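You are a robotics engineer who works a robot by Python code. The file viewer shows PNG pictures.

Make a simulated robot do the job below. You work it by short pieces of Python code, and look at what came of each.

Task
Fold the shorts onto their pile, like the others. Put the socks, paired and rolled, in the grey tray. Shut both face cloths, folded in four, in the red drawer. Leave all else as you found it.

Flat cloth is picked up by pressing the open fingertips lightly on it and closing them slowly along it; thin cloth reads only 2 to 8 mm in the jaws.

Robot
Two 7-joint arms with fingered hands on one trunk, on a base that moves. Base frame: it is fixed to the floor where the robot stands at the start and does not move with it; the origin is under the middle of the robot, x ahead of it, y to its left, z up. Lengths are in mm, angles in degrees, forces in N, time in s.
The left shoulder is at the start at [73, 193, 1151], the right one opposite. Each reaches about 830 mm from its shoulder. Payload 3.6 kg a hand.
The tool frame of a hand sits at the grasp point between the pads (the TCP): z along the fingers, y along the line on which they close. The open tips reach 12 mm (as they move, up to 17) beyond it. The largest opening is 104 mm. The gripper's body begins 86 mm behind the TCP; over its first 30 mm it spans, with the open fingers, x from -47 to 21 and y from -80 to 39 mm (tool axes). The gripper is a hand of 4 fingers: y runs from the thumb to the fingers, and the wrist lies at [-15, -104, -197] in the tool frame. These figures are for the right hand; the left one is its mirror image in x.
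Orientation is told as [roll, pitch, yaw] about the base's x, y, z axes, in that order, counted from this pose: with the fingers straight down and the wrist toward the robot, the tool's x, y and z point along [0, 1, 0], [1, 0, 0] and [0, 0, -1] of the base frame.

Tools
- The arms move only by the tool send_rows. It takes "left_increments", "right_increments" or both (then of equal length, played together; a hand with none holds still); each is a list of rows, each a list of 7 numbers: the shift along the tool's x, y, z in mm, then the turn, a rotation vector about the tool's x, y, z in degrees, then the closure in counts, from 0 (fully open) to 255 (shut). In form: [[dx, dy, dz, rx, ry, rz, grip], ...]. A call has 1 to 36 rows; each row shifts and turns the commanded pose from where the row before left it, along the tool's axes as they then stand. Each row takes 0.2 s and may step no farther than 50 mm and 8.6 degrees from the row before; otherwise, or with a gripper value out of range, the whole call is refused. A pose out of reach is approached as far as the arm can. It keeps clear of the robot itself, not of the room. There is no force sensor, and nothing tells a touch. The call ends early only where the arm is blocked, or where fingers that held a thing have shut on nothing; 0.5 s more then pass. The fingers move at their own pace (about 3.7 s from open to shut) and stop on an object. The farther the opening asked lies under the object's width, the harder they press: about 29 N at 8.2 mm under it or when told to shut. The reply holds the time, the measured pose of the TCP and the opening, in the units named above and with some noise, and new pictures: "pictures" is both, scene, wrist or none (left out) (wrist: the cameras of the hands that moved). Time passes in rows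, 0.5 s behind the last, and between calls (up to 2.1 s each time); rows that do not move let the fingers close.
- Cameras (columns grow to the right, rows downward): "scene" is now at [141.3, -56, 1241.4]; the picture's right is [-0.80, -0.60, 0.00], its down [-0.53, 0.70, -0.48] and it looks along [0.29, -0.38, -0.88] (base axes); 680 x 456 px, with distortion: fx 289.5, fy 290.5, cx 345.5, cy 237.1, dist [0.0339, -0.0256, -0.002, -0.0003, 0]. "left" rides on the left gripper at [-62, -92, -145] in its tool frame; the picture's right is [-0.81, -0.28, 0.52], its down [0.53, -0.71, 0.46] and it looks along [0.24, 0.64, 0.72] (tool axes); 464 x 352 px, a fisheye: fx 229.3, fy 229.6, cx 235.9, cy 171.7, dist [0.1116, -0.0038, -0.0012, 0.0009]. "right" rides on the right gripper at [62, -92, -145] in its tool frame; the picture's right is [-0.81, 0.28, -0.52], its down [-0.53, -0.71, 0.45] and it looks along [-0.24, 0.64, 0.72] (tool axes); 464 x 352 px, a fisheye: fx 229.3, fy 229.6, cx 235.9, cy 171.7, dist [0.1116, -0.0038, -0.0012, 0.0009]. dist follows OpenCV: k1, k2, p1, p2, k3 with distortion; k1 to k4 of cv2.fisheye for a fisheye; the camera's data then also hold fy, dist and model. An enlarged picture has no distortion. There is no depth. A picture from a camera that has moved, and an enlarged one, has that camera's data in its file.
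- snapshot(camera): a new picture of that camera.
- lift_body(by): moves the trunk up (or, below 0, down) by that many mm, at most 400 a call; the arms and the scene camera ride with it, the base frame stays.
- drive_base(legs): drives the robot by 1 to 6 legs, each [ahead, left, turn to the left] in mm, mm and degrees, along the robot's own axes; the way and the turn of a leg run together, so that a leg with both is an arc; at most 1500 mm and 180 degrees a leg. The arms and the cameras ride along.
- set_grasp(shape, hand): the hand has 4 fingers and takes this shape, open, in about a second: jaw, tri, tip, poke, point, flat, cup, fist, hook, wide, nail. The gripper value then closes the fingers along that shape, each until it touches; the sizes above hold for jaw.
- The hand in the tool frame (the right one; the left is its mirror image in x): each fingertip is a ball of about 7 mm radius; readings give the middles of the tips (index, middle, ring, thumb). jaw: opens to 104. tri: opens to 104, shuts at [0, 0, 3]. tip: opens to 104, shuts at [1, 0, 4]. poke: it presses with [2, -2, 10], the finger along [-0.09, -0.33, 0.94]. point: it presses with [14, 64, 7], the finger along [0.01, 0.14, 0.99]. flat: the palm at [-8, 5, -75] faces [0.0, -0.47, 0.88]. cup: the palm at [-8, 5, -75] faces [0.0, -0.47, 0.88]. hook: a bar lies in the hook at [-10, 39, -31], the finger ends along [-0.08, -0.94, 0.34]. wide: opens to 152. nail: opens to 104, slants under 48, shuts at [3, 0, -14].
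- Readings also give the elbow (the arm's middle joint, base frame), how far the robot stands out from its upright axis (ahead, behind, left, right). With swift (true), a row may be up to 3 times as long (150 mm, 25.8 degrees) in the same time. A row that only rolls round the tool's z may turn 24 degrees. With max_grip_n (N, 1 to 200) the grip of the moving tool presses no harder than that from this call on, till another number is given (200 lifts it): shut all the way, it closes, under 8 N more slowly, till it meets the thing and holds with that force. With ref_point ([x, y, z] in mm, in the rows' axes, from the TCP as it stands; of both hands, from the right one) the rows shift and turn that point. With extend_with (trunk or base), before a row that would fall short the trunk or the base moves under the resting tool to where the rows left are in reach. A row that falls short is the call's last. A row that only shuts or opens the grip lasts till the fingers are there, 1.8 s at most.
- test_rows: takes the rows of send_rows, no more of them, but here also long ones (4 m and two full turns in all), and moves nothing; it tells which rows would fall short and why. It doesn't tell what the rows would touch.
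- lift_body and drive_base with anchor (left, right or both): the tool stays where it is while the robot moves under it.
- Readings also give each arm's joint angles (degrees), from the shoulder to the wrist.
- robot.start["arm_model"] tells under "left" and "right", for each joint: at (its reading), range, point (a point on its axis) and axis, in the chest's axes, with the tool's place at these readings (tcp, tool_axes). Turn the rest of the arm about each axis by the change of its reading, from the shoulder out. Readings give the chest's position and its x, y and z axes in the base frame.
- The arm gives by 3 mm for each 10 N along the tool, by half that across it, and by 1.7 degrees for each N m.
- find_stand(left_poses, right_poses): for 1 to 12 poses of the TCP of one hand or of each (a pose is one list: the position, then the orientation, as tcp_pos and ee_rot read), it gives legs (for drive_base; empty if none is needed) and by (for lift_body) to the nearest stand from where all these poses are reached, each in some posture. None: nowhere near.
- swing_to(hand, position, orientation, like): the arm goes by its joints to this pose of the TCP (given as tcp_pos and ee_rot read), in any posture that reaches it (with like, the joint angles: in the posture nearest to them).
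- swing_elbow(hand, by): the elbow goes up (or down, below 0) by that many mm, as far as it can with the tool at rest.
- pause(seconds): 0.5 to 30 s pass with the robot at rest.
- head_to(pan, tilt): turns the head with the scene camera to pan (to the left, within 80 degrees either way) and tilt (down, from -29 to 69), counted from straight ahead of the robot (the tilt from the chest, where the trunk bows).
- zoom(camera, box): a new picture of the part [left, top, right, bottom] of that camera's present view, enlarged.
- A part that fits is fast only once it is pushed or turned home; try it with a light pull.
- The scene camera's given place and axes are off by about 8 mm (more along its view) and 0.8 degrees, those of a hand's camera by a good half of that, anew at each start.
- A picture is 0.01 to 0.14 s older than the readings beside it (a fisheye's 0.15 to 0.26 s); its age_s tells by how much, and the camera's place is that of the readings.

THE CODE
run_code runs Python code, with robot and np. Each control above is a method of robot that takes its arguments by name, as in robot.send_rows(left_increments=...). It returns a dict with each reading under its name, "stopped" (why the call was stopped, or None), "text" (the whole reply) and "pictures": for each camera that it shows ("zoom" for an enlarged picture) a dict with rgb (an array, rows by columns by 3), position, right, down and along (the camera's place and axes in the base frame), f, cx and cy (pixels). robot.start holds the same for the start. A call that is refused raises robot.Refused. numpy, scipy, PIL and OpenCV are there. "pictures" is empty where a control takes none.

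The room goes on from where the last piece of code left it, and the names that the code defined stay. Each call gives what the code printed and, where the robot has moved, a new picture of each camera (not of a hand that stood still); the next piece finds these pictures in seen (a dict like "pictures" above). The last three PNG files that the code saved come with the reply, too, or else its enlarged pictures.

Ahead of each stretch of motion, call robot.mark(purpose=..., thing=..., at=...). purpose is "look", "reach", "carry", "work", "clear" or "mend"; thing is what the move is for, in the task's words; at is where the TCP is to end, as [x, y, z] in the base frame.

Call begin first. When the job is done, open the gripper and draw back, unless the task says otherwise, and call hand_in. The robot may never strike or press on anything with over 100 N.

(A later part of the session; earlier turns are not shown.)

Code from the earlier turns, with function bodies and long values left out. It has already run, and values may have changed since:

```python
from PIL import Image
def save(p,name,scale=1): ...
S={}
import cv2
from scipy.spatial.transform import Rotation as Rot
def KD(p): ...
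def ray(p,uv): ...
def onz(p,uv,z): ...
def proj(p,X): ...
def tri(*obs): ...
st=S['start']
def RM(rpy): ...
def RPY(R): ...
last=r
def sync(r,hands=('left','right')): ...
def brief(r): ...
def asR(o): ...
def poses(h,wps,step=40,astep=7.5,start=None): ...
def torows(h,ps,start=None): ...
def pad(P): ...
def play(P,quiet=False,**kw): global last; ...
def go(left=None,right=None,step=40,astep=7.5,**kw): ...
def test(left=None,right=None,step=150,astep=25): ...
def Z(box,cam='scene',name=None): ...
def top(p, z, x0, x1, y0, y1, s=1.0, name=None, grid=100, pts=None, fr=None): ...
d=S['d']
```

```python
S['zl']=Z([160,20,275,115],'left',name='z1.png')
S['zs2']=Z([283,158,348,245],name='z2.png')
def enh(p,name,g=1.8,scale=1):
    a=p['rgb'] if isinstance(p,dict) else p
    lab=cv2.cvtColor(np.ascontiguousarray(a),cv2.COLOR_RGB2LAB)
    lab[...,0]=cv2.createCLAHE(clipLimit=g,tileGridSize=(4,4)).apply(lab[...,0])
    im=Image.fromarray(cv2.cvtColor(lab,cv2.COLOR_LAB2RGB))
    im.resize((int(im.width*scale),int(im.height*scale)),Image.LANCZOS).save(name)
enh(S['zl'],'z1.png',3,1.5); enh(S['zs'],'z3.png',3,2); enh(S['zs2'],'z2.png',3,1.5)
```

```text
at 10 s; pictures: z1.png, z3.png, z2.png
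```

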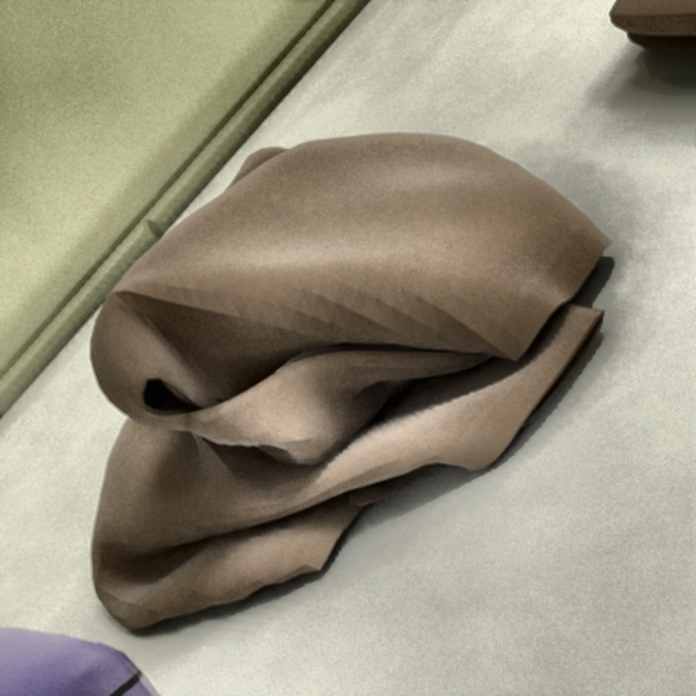

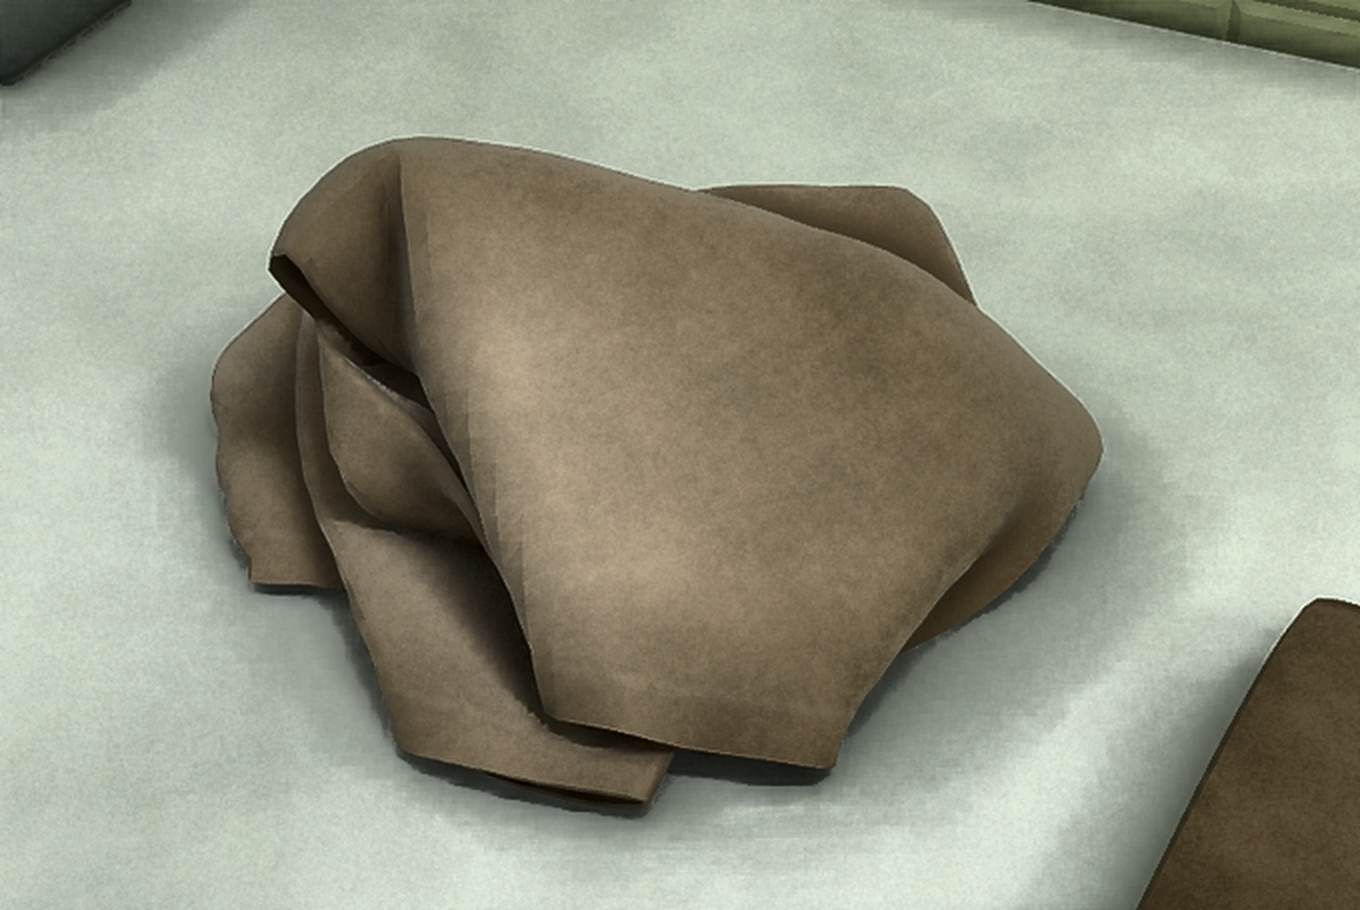

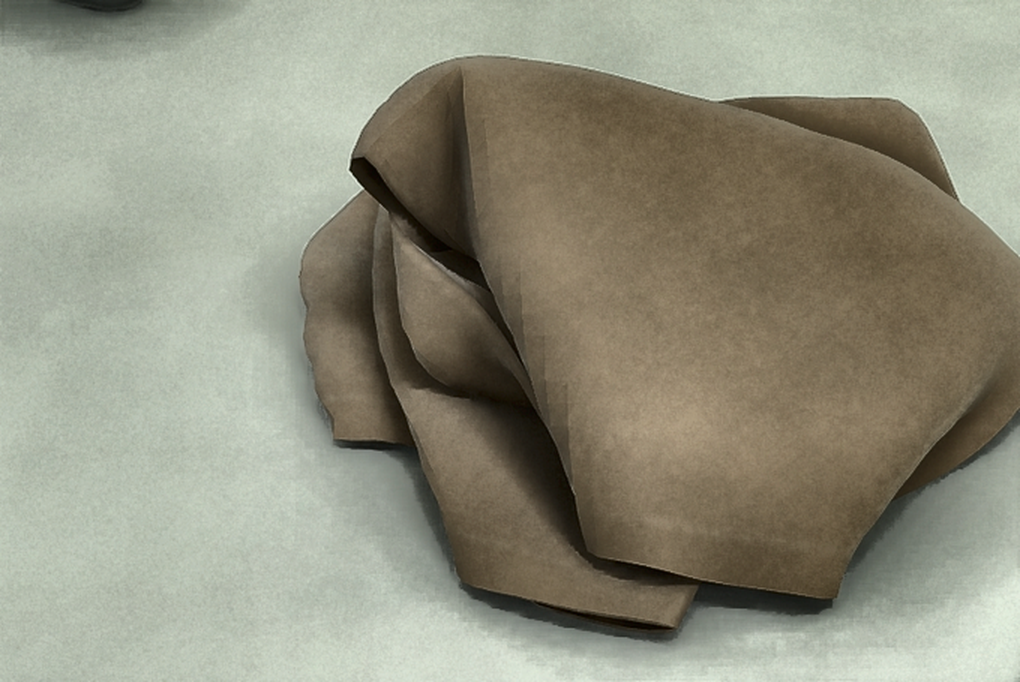

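```python
for n,a,b in [('low',(648,802),(603,310)),('topR',(833,767),(611,245)),('topL',(555,718),(516,360)),('small',(252,583),(321,570)),('apex',(400,158),(118,292)),('lowL',(405,750),(480,470))]:
    print(n,tri((S['zs'],np.array(a)/2),(S['zl'],np.array(b)/1.5)))
def tips(r,h):
    return np.array(r[h+'_tcp_pos'])+np.array(r[h+'_fingertips'])@RM(r[h+'_ee_rot']).T
def marks(p,X,name,scale=2):
    im=cv2.resize(p['rgb'],None,fx=scale,fy=scale,interpolation=cv2.INTER_CUBIC)
    for u in proj(p,X): cv2.circle(im,(int((u[0]+.5)*scale),int((u[1]+.5)*scale)),3,(255,0,0),-1)
    Image.fromarray(im).save(name)
p=Z([10,180,170,300]); S['zf']=p; marks(p,tips(last,'left'),'z1.png',1)
p=Z([170,110,330,320],'left'); S['zfl']=p; marks(p,tips(last,'left'),'z2.png',1)
```

```text
low (array([662.3, 173.2, 813.8]), [2.9, 2.9])
topR (array([692.1, 132. , 809.7]), [2.9, 2.9])
topL (array([684. , 204.7, 817.8]), [2.3, 2.3])
small (array([730.8, 310.6, 805.2]), [3.1, 3.1])
apex (array([787.5, 277.3, 916.2]), [0.9, 0.9])
lowL (array([681.3, 246.8, 801. ]), [1.1, 1.1])
at 10 s; pictures: z1.png, z2.png
```

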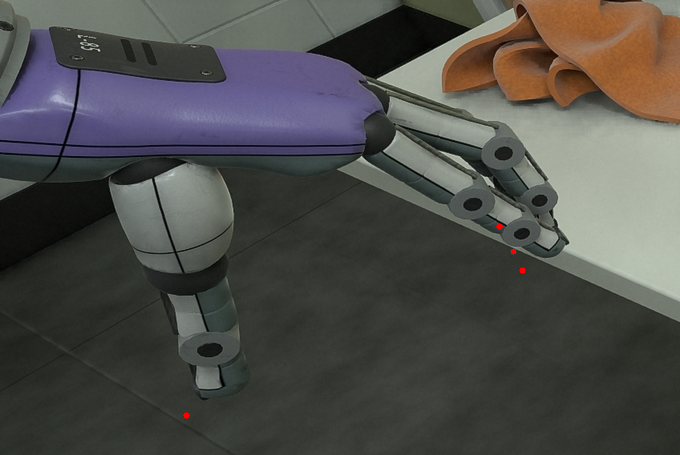

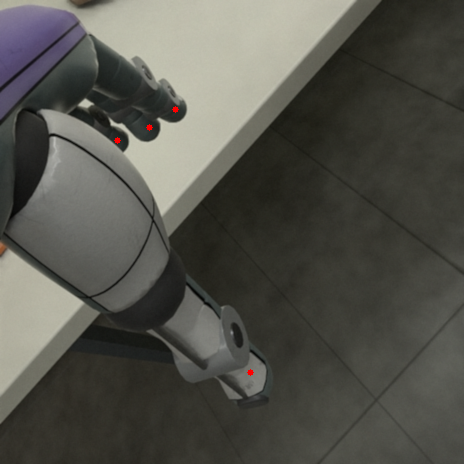

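```python
for k in ['zl','dl','zs','d']:
    print(k,np.round(S[k]['right'],3).tolist(),np.round(S[k]['along'],3).tolist(),S[k]['f'],S[k]['cx'],S[k]['cy'])
sift=cv2.SIFT_create(contrastThreshold=0.01)
def feats(p,sc=2):
    g=cv2.cvtColor(p['rgb'],cv2.COLOR_RGB2GRAY); g=cv2.resize(g,None,fx=sc,fy=sc,interpolation=cv2.INTER_CUBIC)
    k,d=sift.detectAndCompute(g,None)
    return (np.array([q.pt for q in k])+.5)/sc-.5,d
def match(p,q,maxres=12):
    a,da=feats(p);b,db=feats(q)
    m=cv2.BFMatcher().knnMatch(da,db,k=2); out=[]
    for x,y in m:
        if x.distance<0.72*y.distance:
            o1,d1=ray(p,a[x.queryIdx]);o2,d2=ray(q,b[x.trainIdx])
            n=np.cross(o2-o1,d1); 
            e=abs(d2@n)/np.linalg.norm(n)
            if e<0.08 and np.degrees(np.arccos(d1@d2))<20: out.append((a[x.queryIdx],b[x.trainIdx]))
    return out
S['s0']=st['scene'];S['l0']=st['left'];S['r0']=st['right']
MM={}
for a,b in [('s0','a'),('s0','b'),('a','b'),('a','d'),('c','d'),('b','d'),('s0','d'),('a','c')]:
    MM[a,b]=match(S[a],S[b]); print(a,b,len(MM[a,b]))
```

```text
zl [-0.638, -0.569, -0.519] [0.684, -0.109, -0.722] 815.6 308.4 641.9
dl [-0.638, -0.569, -0.519] [0.684, -0.109, -0.722] 229.3 235.9 171.7
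zs [0.26, -0.966, 0.0] [0.718, 0.194, -0.669] 1328.3 364.9 396.5
d [0.26, -0.966, 0.0] [0.718, 0.194, -0.669] 289.5 345.5 237.1
s0 a 100
s0 b 85
a b 97
a d 114
c d 52
b d 37
s0 d 46
a c 48
at 10 s; pictures: none, as the robot has not moved
```

```python
from scipy.optimize import least_squares
CAL={'scene':np.zeros(6),'left':np.zeros(6),'right':np.zeros(6)}
def fix(p,cam,cal=None):
    c=(cal or CAL)[cam]; A=np.array([p['right'],p['down'],p['along']]).T
    B=A@Rot.from_rotvec(c[3:],degrees=True).as_matrix()
    q=dict(p); q['position']=np.array(p['position'])+A@c[:3]; q['right'],q['down'],q['along']=B.T
    return q
CAMOF={k:'scene' for k in S}; CAMOF.update({'l0':'left','r0':'right','dl':'left','zl':'left','zfl':'left'})
def camray(p,uv):
    o,d=ray(p,uv); return np.array([p['right'],p['down'],p['along']])@d
TR=[]  # tracks: list of (key,uv), sigma(rad), plane flag
for (a,b),m in MM.items():
    for x,y in m[::2]: TR.append(([(a,x),(b,y)],0.003,False))
man=[([('zs',np.array(a)/2),('zl',np.array(b)/1.5)],0.0015,False) for a,b in [((648,802),(603,310)),((833,767),(611,245)),((555,718),(516,360)),((252,583),(321,570)),((400,158),(118,292))]]
man+=[([('l0',(285,82.5)),('d',(481,217.5)),('s0',(122,125)),('a',(403,185))],0.004,True),
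([('l0',(273,70)),('d',(481,201.5)),('s0',(103,110)),('a',(403,170))],0.004,True),
([('l0',(386,272)),('d',(465,361)),('s0',(229,242)),('a',(408,317))],0.004,False),
([('l0',(345,80)),('d',(529,247.5)),('s0',(180,118)),('a',(447.5,205))],0.004,False),
([('l0',(457,33.5)),('d',(667,292)),('s0',(280,74.5)),('a',(560,222))],0.004,True),
([('l0',(454,47)),('d',(650.5,297.5)),('s0',(276,87)),('a',(547.5,230))],0.004,True),
([('s0',(302,251)),('r0',(137,102)),('a',(454,383))],0.006,False),([('s0',(358,209)),('r0',(229,182)),('a',(550,402))],0.006,False),
([('s0',(254,298)),('r0',(90,93)),('a',(379,372)),('d',(419.5,410.5)),('dl',(406,64))],0.004,False)]
TR+=man
tl=tips(last,'left')
KN=[('zf',(550,241),tl[0],0.003),('zf',(218,383),tl[3],0.004),('zfl',(174,109),tl[0],0.005),('zfl',(149,128),tl[1],0.005)]
def bundle(TR,KN,z0=790):
    pre=[[(k,camray(S[k],uv)) for k,uv in t[0]] for t in TR]
    keys=set(k for t in pre for k,_ in t)|set(k[0] for k in KN)
    def res(x,show=False):
        cal={'scene':x[:6],'left':x[6:12],'right':x[12:18]}
        F={}
        for k in keys:
            q=fix(S[k],CAMOF[k],cal); F[k]=(q['position'],np.array([q['right'],q['down'],q['along']]).T)
        out=[]
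        for t,pr in zip(TR,pre):
            O=np.array([F[k][0] for k,_ in pr]);D=np.array([F[k][1]@c for k,c in pr])
            if len(pr)==2 and not t[2]:
                b=O[1]-O[0]; n=np.cross(b,D[0]+D[1]); n/=np.linalg.norm(n); e=[(D[0]-D[1])@n/t[1]]
            else:
                M=np.eye(3)-D[:,:,None]*D[:,None,:]; A=M.sum(0); b=np.einsum('nij,nj->i',M,O)
                if t[2]:
                    X=np.r_[np.linalg.solve(A[:2,:2],b[:2]-A[:2,2]*x[18]),x[18]]
                else: X=np.linalg.solve(A,b)
                V=X-O; V/=np.linalg.norm(V,axis=1)[:,None]; e=((V-D)/t[1]).ravel()
                if show: print([k for k,_ in pr],X,np.abs(e).max().round(1))
            out+=list(e)
        for k,uv,X,s in KN:
            v=X-F[k][0]; v/=np.linalg.norm(v); e=(v-F[k][1]@camray(S[k],uv))/s; out+=list(e)
            if show: print(k,e)
        out+=list(x[:18]/np.array([6,6,10,.6,.6,.6]+[3,3,5,.35,.35,.35]*2))
        return np.array(out)
    x0=np.r_[CAL['scene'],CAL['left'],CAL['right'],z0]
    s=least_squares(res,x0,loss='soft_l1',f_scale=1.5); res(s.x,True)
    sd=np.sqrt(np.diag(np.linalg.inv(s.jac.T@s.jac)))
    print(np.round(s.x,2).tolist()); print(np.round(sd,2).tolist()); return s.x
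x=bundle(TR,KN)
```

```text
['l0', 'd', 's0', 'a'] [ 840.8 -161.5  799.7] 1.4
['l0', 'd', 's0', 'a'] [ 914.7 -165.5  799.7] 0.5
['l0', 'd', 's0', 'a'] [ 430.4 -109.1  810.4] 0.8
['l0', 'd', 's0', 'a'] [ 713.8 -240.6  830.7] 0.6
['l0', 'd', 's0', 'a'] [ 686.8 -505.   799.7] 0.7
['l0', 'd', 's0', 'a'] [ 662.1 -464.3  799.7] 0.5
['s0', 'r0', 'a'] [ 357.  -194.7  716.3] 0.3
['s0', 'r0', 'a'] [ 324.9 -344.   722.8] 0.6
['s0', 'r0', 'a', 'd', 'dl'] [416.3 -74.7 602.9] 1.3
zf [-1.1  0.4 -0.3]
zf [ 0.7 -0.3 -0.2]
zfl [-0.2 -0.2 -0.1]
zfl [0.3 0.3 0.4]
[2.35, 7.07, -12.18, -0.22, -0.34, -0.29, -1.26, -0.46, 0.88, -0.09, 0.41, 0.35, 1.8, -1.93, -4.35, 0.2, -0.04, 0.01, 799.68]
[0.56, 0.9, 1.6, 0.08, 0.07, 0.05, 1.19, 1.2, 2.46, 0.24, 0.18, 0.19, 2.23, 2.77, 4.67, 0.35, 0.31, 0.32, 6.44]
at 10 s; pictures: none, as the robot has not moved
```

```python
CAL={'scene':x[:6].copy(),'left':x[6:12].copy(),'right':x[12:18].copy()}
ZT=797
d=fix(S['d'],'scene'); a=fix(S['a'],'scene'); b=fix(S['b'],'scene')
for n,p,uv in [('front',d,(150,247.5)),('front',d,(430,372)),('front',a,(20,272)),('front',a,(400,336.5)),('frontR',b,(443.5,330)),('backR',b,(302,214)),('back',d,(305,134.5)),('back',d,(450,165)),('left',d,(110,194)),('left',d,(200,147))]:
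    print(n,onz(p,uv,ZT))
TH=-10.5
def T2B(P):
    P=np.array(P,float); c,s=np.cos(np.radians(TH)),np.sin(np.radians(TH)); Q=P.copy()
    Q[...,0]=c*P[...,0]-s*P[...,1]; Q[...,1]=s*P[...,0]+c*P[...,1]; return Q
def B2T(P):
    P=np.array(P,float); c,s=np.cos(np.radians(TH)),np.sin(np.radians(TH)); Q=P.copy()
    Q[...,0]=c*P[...,0]+s*P[...,1]; Q[...,1]=-s*P[...,0]+c*P[...,1]; return Q
top(d,ZT,300,1150,-550,1100,0.82,'t.png',fr=T2B)
top(d,ZT+28,380,900,-200,250,2,'t2.png',fr=T2B,grid=50);
```

```text
front [521.8 585.2 797. ]
front [405.1 -58.8 797. ]
front [534.5 663.5 797. ]
front [403.  -93.6 797. ]
frontR [ 324.6 -524.3  797. ]
backR [1001.3 -653.9  797. ]
back [1214.6  473.2  797. ]
back [1113.5  -81.5  797. ]
left [672.8 857.2 797. ]
left [1004.7  799.   797. ]
at 10 s; pictures: t.png, t2.png
```

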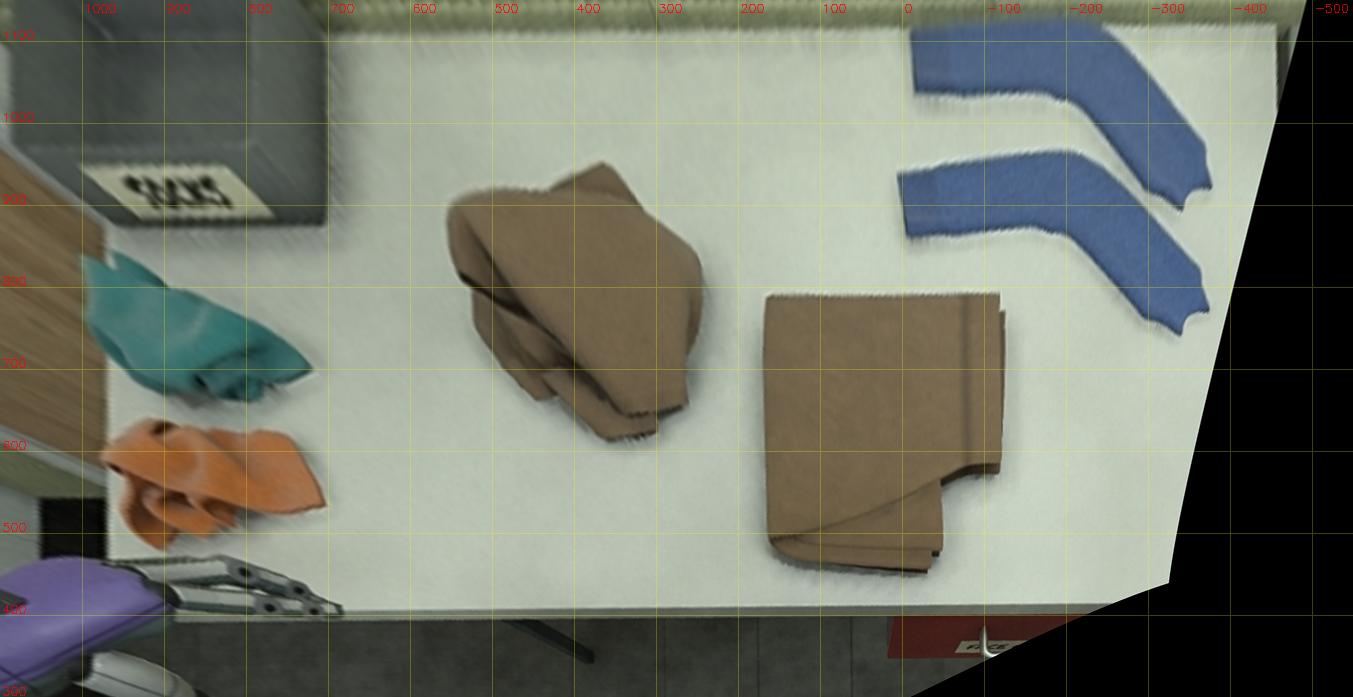

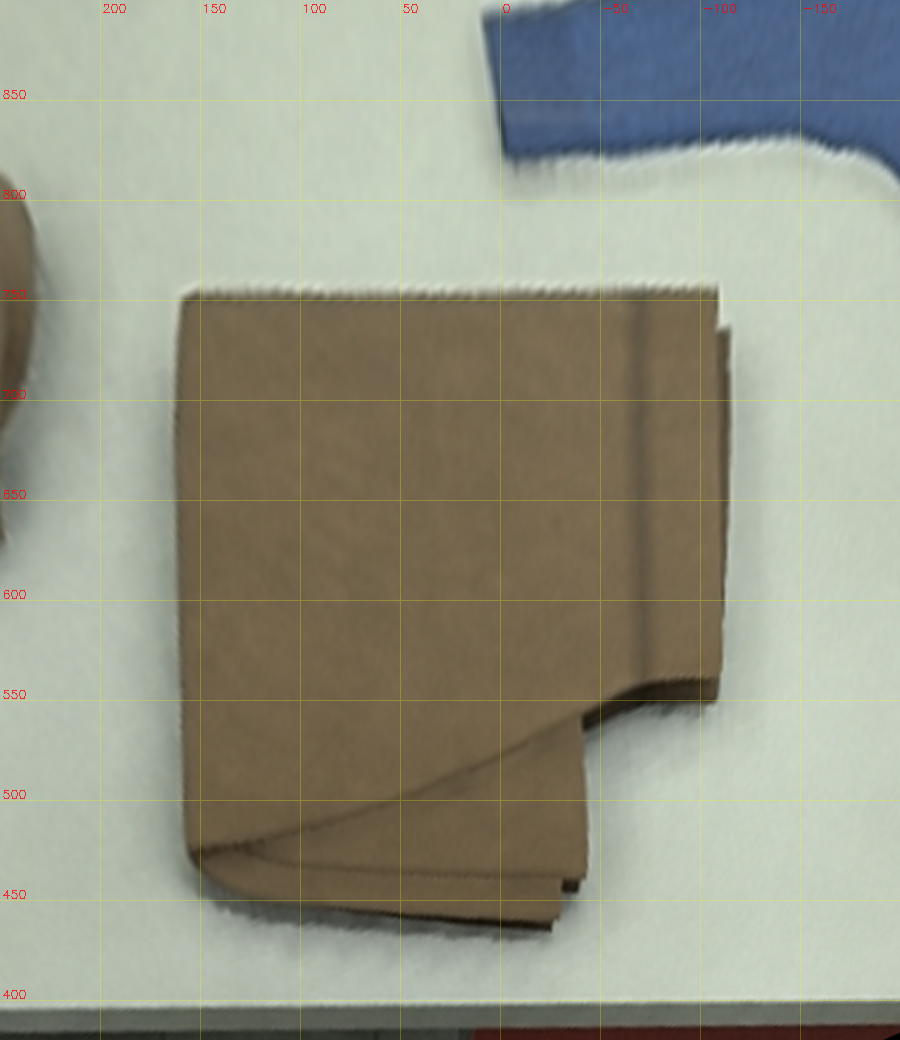

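```python
TH=-10.1
print(last['stands out'])
s0=fix(S['s0'],'scene'); r0=fix(S['r0'],'right'); dl=fix(S['dl'],'left')
print('foot',onz(s0,(368,360),30),onz(s0,(350,384),30),onz(s0,(340,437),30),onz(r0,(47,290),30),onz(r0,(20,333),30),onz(dl,(458,237),30))
def PT(u,v,z,rpy=(0,0,0)):
    return [*map(float,T2B([u,v,z])),rpy[0],rpy[1],rpy[2]+TH]
for u in (700,800,900,1040):
  for pitch in (0,-30):
    r=robot.find_stand(left_poses=[PT(u,250,810,(0,pitch,0))],right_poses=[PT(u,-200,810,(0,pitch,0))])
    print(u,pitch,r['text'])
```

```text
[460.0, 260.0, 620.0, 560.0]
foot [ 135.5 -190.7   30. ] [141.6 -82.5  30. ] [71.4 68.8 30. ] [  90.  -124.8   30. ] [ -70.5 -118.2   30. ] [ 87.6 119.5  30. ]
700 0 legs: [[75.0, 0.0, 0.0]]
by: -100.0
700 -30 legs: []
by: -100.0
800 0 legs: [[225.0, 0.0, 0.0]]
by: 0.0
800 -30 legs: [[150.0, 0.0, 0.0]]
by: 0.0
900 0 legs: [[300.0, -75.0, 0.0]]
by: 0.0
900 -30 legs: [[225.0, 0.0, 0.0]]
by: -100.0
1040 0 legs: [[375.0, 0.0, 0.0], [0.0, 0.0, -15.0]]
by: -100.0
1040 -30 legs: [[300.0, 0.0, 0.0]]
by: -200.0
at 10 s; pictures: scene
```

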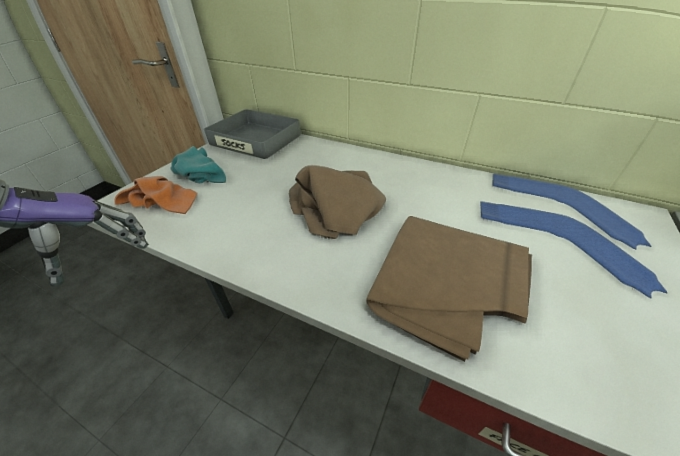

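```python
AM=robot.start['arm_model']
def fk_chest(h,q):
    m=AM[h]; R=np.eye(3); t=np.zeros(3); pts=[]; axs=[]
    for i in range(7):
        a=np.array(m['axis'][i]); a=a/np.linalg.norm(a); p=np.array(m['point'][i])
        pts.append(R@p+t); axs.append(R@a)
        Ri=Rot.from_rotvec(a*np.radians(q[i]-m['at'][i])).as_matrix()
        t=t+R@(p-Ri@p); R=R@Ri
    return R@np.array(m['tcp'])+t,R@np.array(m['tool_axes']).T,np.array(pts),np.array(axs)
def chest(r): return np.array(r['chest position']),np.array(r['chest axes']).T
def fk(h,q,ch):
    p,R,pts,axs=fk_chest(h,q); c,C=ch
    return c+C@p,C@R,c+pts@C.T,axs@C.T
def ik(h,p,R,ch,q0,iters=60):
    lo,hi=np.array(AM[h]['range']).T; q=np.array(q0,float); mid=(lo+hi)/2
    for it in range(iters):
        pp,RR,pts,axs=fk(h,q,ch)
        e=np.r_[(p-pp)/200,Rot.from_matrix(R@RR.T).as_rotvec()]
        if np.linalg.norm(e)<0.003: return q,True
        J=np.vstack([np.cross(axs,pp-pts).T/200,axs.T])
        n=np.linalg.norm(e); 
        if n>0.4: e=e*0.4/n
        dq=J.T@np.linalg.solve(J@J.T+0.003*np.eye(6),e)
        blk=((q>=hi-1)&(dq>0))|((q<=lo+1)&(dq<0))
        if blk.any():
            J[:,blk]=0; dq=J.T@np.linalg.solve(J@J.T+0.003*np.eye(6),e)
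        q=np.clip(q+np.degrees(dq),lo+1,hi-1)
    return q,False
print(fk('left',last['left_joint angles'],chest(last))[0],fk('right',last['right_joint angles'],chest(last))[0])
ch=chest(last)
seeds=[[105,70,-80,100,80,-70,20],[60,40,-40,80,0,-40,60]]
for rpy in [(0,0,0),(0,0,-45),(0,0,-90),(0,0,45),(0,-20,0)]:
    print(rpy)
    for X in range(800,250,-50):
        print(X,''.join('#' if any(ik('left',np.array([X,Y,810.]),RM(rpy),ch,s,40)[1] for s in seeds) else '.' for Y in range(600,-301,-100)))
```

```text
[380.2 479.6 929.7] [ 247.3 -339.5  783.9]
(0, 0, 0)
800 ..........
750 ...###....
700 ..#####...
650 .#######..
600 .########.
550 #########.
500 #########.
450 #########.
400 #########.
350 ####..###.
300 ###...###.
(0, 0, -45)
800 ..........
750 ..........
700 ....###...
650 ...#####..
600 ..#######.
550 .########.
500 .#########
450 ##########
400 ##########
350 ##########
300 ####...###
(0, 0, -90)
800 ..........
750 ..........
700 ..........
650 ..........
600 ...#####..
550 ..#######.
500 ..#######.
450 .#########
400 .#########
350 .#########
300 ##########
(0, 0, 45)
800 ..........
750 ..........
700 ..####....
650 .######...
600 ########..
550 ########..
500 ########..
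450 ########..
400 ########..
350 ###.####..
300 ###..###..
(0, -20, 0)
800 ....##....
750 ..#####...
700 .#######..
650 .#######..
600 #########.
550 #########.
500 #########.
450 #########.
400 #########.
350 ####..###.
300 ###...###.
at 10 s; pictures: none, as the robot has not moved
```

```python
for n,a_,b_ in [('low',(648,802),(603,310)),('topR',(833,767),(611,245)),('topL',(555,718),(516,360)),('small',(252,583),(321,570)),('apex',(400,158),(118,292)),('lowL',(405,750),(480,470))]:
    X,e=tri((fix(S['zs'],'scene'),np.array(a_)/2),(fix(S['zl'],'left'),np.array(b_)/1.5)); print(n,B2T(X),e)
test(right=[([262,-420,860],[0,0,10],0),([380,-420,950],[0,0,25],0)]);
```

```text
low [614.6 285.6 810.8] [0.1, 0.1]
topR [651.6 249.9 806.3] [0.3, 0.3]
topL [629.4 320.5 815.5] [0.6, 0.6]
small [653.2 432.3 805.3] [0.2, 0.2]
apex [715.4 409.8 915. ] [0.2, 0.2]
lowL [618.3 361.4 799.5] [2.1, 2.1]
every row is in reach
right fingertips at the last pose, as now bent (base frame): [[430.0, -390.0, 947.0], [438.0, -405.0, 946.0], [445.0, -420.0, 950.0], [327.0, -445.0, 948.0]]
at 10 s; pictures: scene
```

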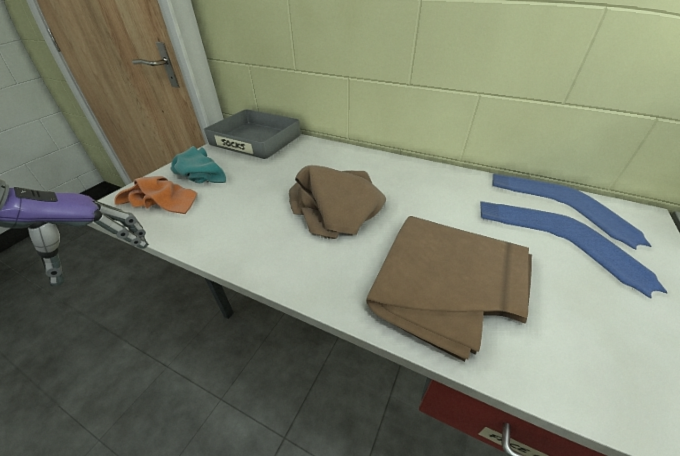

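```python
def drive_to(u,v,hd=0,**kw):
    global last
    x0,y0,h0=last['robot x, y, heading']; tgt=T2B([u,v,0])[:2]; dth=(TH+hd-h0+180)%360-180
    a=np.radians(h0+dth/2); D=tgt-[x0,y0]; k=np.sinc(np.radians(dth)/2/np.pi)
    leg=[float((np.cos(a)*D[0]+np.sin(a)*D[1])/k),float((-np.sin(a)*D[0]+np.cos(a)*D[1])/k),float(dth)]
    r=robot.drive_base(legs=[leg],**kw); last=r; sync(r); brief(r)
    print('base in T',B2T([*r['robot x, y, heading'][:2],0])[:2],r['robot x, y, heading'][2]-TH)
    if r['stopped']: print(r['text'])
    return r
def head(pan,tilt):
    global last
    r=robot.head_to(pan=pan,tilt=tilt); last=r; return r
def snap(key,cam='scene'):
    p=robot.snapshot(camera=cam)['pictures'][cam]; S[key]=p; CAMOF[key]=cam; return fix(p,cam)
def zoom(key,box,cam='scene'):
    p=robot.zoom(camera=cam,box=[int(b) for b in box])['pictures']['zoom']; S[key]=p; CAMOF[key]=cam; return fix(p,cam)
def F(key): return fix(S[key],CAMOF[key])
robot.mark(purpose='reach',thing='shorts',at=[380,-420,950])
go(right=[([262,-420,860],[0,0,10],0),([380,-420,950],[0,0,25],0)])
drive_to(110,400)
head(0,55)
p=snap('e'); save(p,'a.png',2)
```

```text
t=12.7 stopped=None base=[-0.0, 2.5, 0.0] chest=[55.9, -0.0, 1161.7] trunk=[-385.0, 151.0]
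 left: [380.3, 479.6, 929.7] [0.0, -0.3, -29.7] w=103.8 q=[107.7, 106.7, -86.4, 103.5, 116.2, -52.0, -43.1] elb=[13.0, 500.0, 1166.0] | cmd [380. 480. 930.]
 right: [379.9, -419.9, 949.6] [0.0, 0.2, 24.8] w=103.8 q=[75.5, 112.4, -60.0, 118.2, -66.0, 38.0, 154.7] elb=[15.0, -491.0, 1229.0] | cmd [ 380. -420.  950.]
t=16.9 stopped=None base=[174.0, 369.7, -9.8] chest=[232.8, 359.5, 1161.7] trunk=[-385.0, 151.0]
 left: [634.6, 776.2, 929.5] [0.0, -0.3, -39.6] w=103.8 q=[107.7, 106.7, -86.4, 103.5, 116.2, -52.0, -43.1] elb=[276.0, 859.0, 1166.0] | cmd [634.6 776.2 929.5]
 right: [480.5, -110.3, 949.3] [0.0, 0.2, 14.9] w=103.8 q=[75.4, 112.3, -60.0, 118.0, -66.0, 38.1, 154.6] elb=[108.0, -118.0, 1228.0] | cmd [ 480.5 -110.3  949.3]
base in T [106.5 394.5] 0.29999999999999893
at 18 s; pictures: scene, right, left, a.png
```

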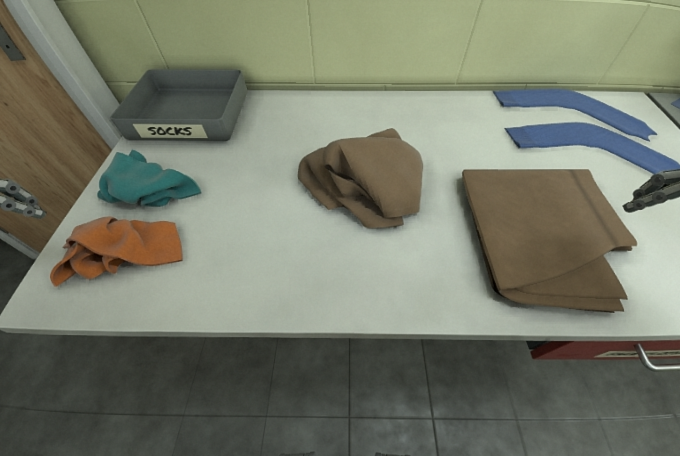

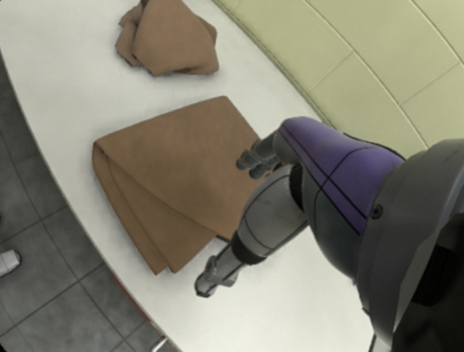

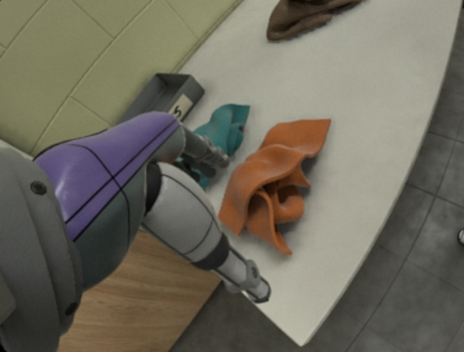

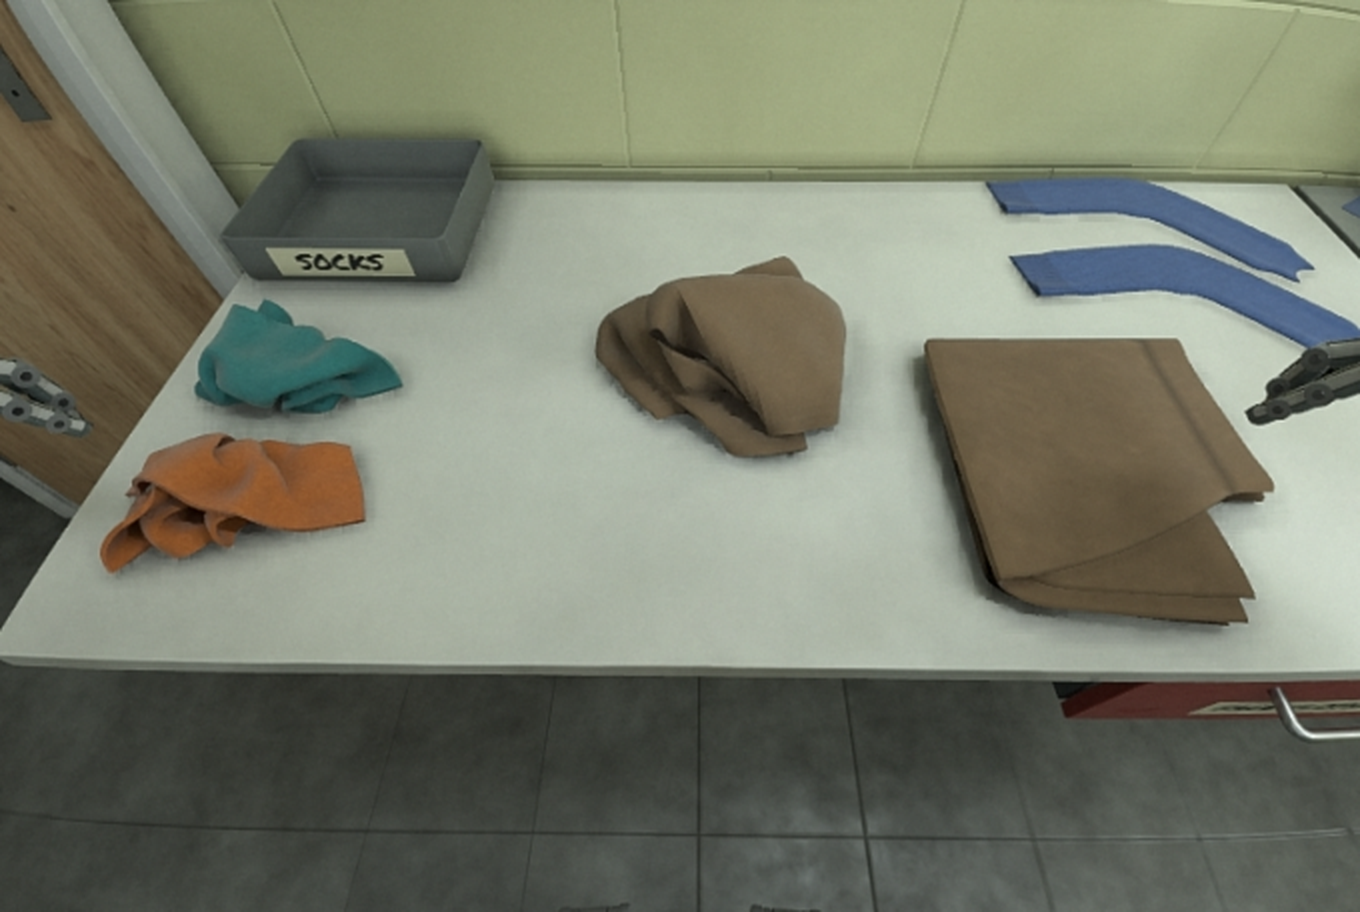

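```python
snap('el','left');snap('er','right')
enh(zoom('es',[290,120,435,235]),'z1.png',3,2)
enh(zoom('ers',[105,0,230,90],'right'),'z2.png',3,2)
enh(zoom('ep',[450,160,650,320]),'z3.png',3,2)
```

```text
at 18 s; pictures: z1.png, z2.png, z3.png
```

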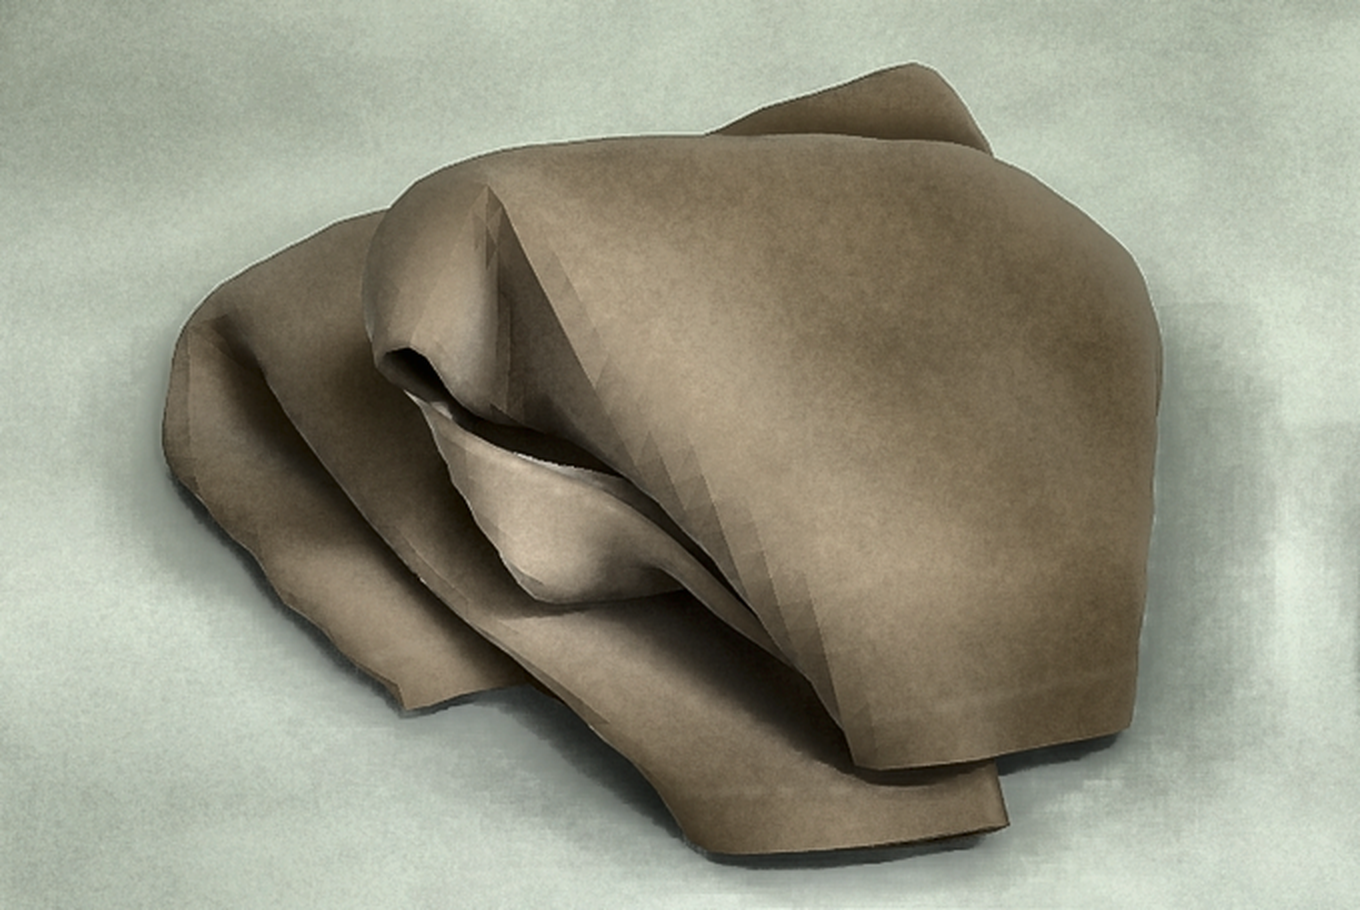

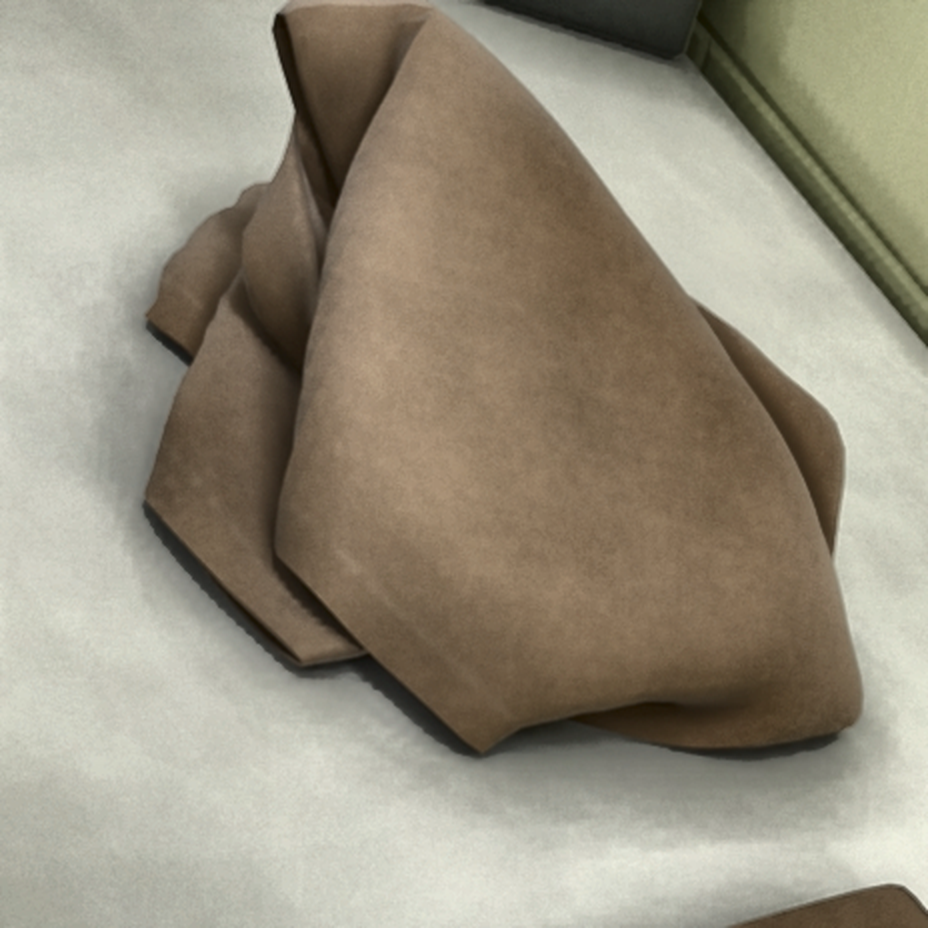

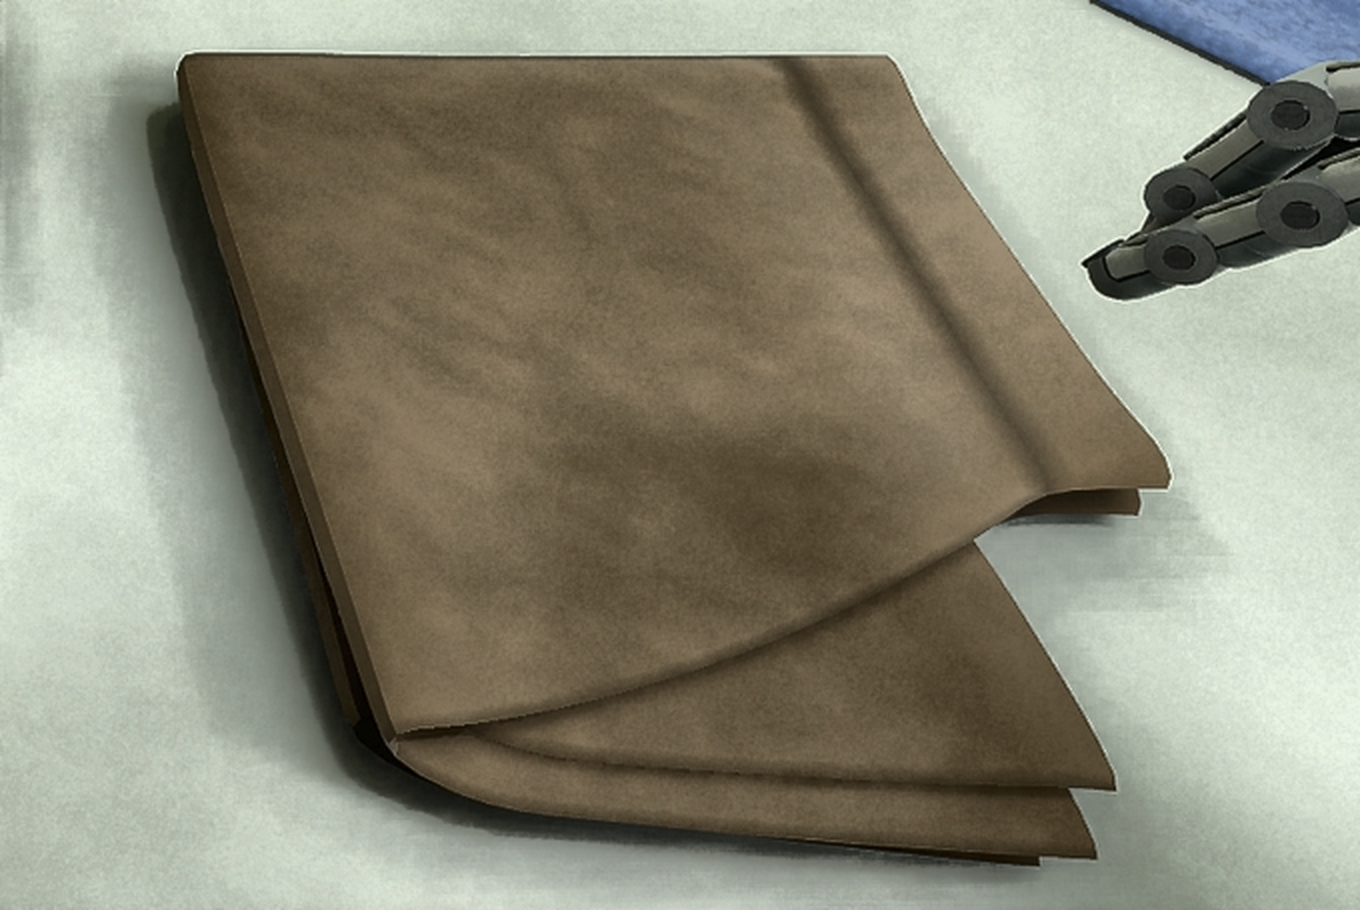

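```python
p=zoom('ek',[485,80,680,190]); save(p,'z1.png',2)
p=zoom('ec',[30,130,230,300]); save(p,'z2.png',2)
save(S['zk'],'z3.png',2)
for n,a_,b_,c_ in [('low',(648,802),(1008,825),(303,663)),('topR',(833,767),(1130,728),(483,752)),('topL',(555,718),(858,767),None),('small',(252,583),(405,710),(147,318)),('apex',(400,158),(488,186),None)]:
    X,e=tri((F('zs'),np.array(a_)/2),(F('es'),np.array(b_)/2)); print(n,B2T(X),e)
    if c_: 
        X,e=tri((F('ers'),np.array(c_)/2),(F('es'),np.array(b_)/2)); print('   R',B2T(X),e)
```

```text
low [615.4 286.  809.8] [0.0, 0.0]
   R [616.  285.8 809.2] [0.0, 0.0]
topR [651.7 250.6 805. ] [1.2, 1.2]
   R [652.7 250.4 804.2] [1.5, 1.5]
topL [630.8 321.5 812.9] [0.2, 0.2]
small [655.5 434.1 803.3] [0.1, 0.1]
   R [657.  434.2 802.3] [0.6, 0.6]
apex [720.1 412.4 912.8] [0.9, 0.9]
at 18 s; pictures: z1.png, z2.png, z3.png
```

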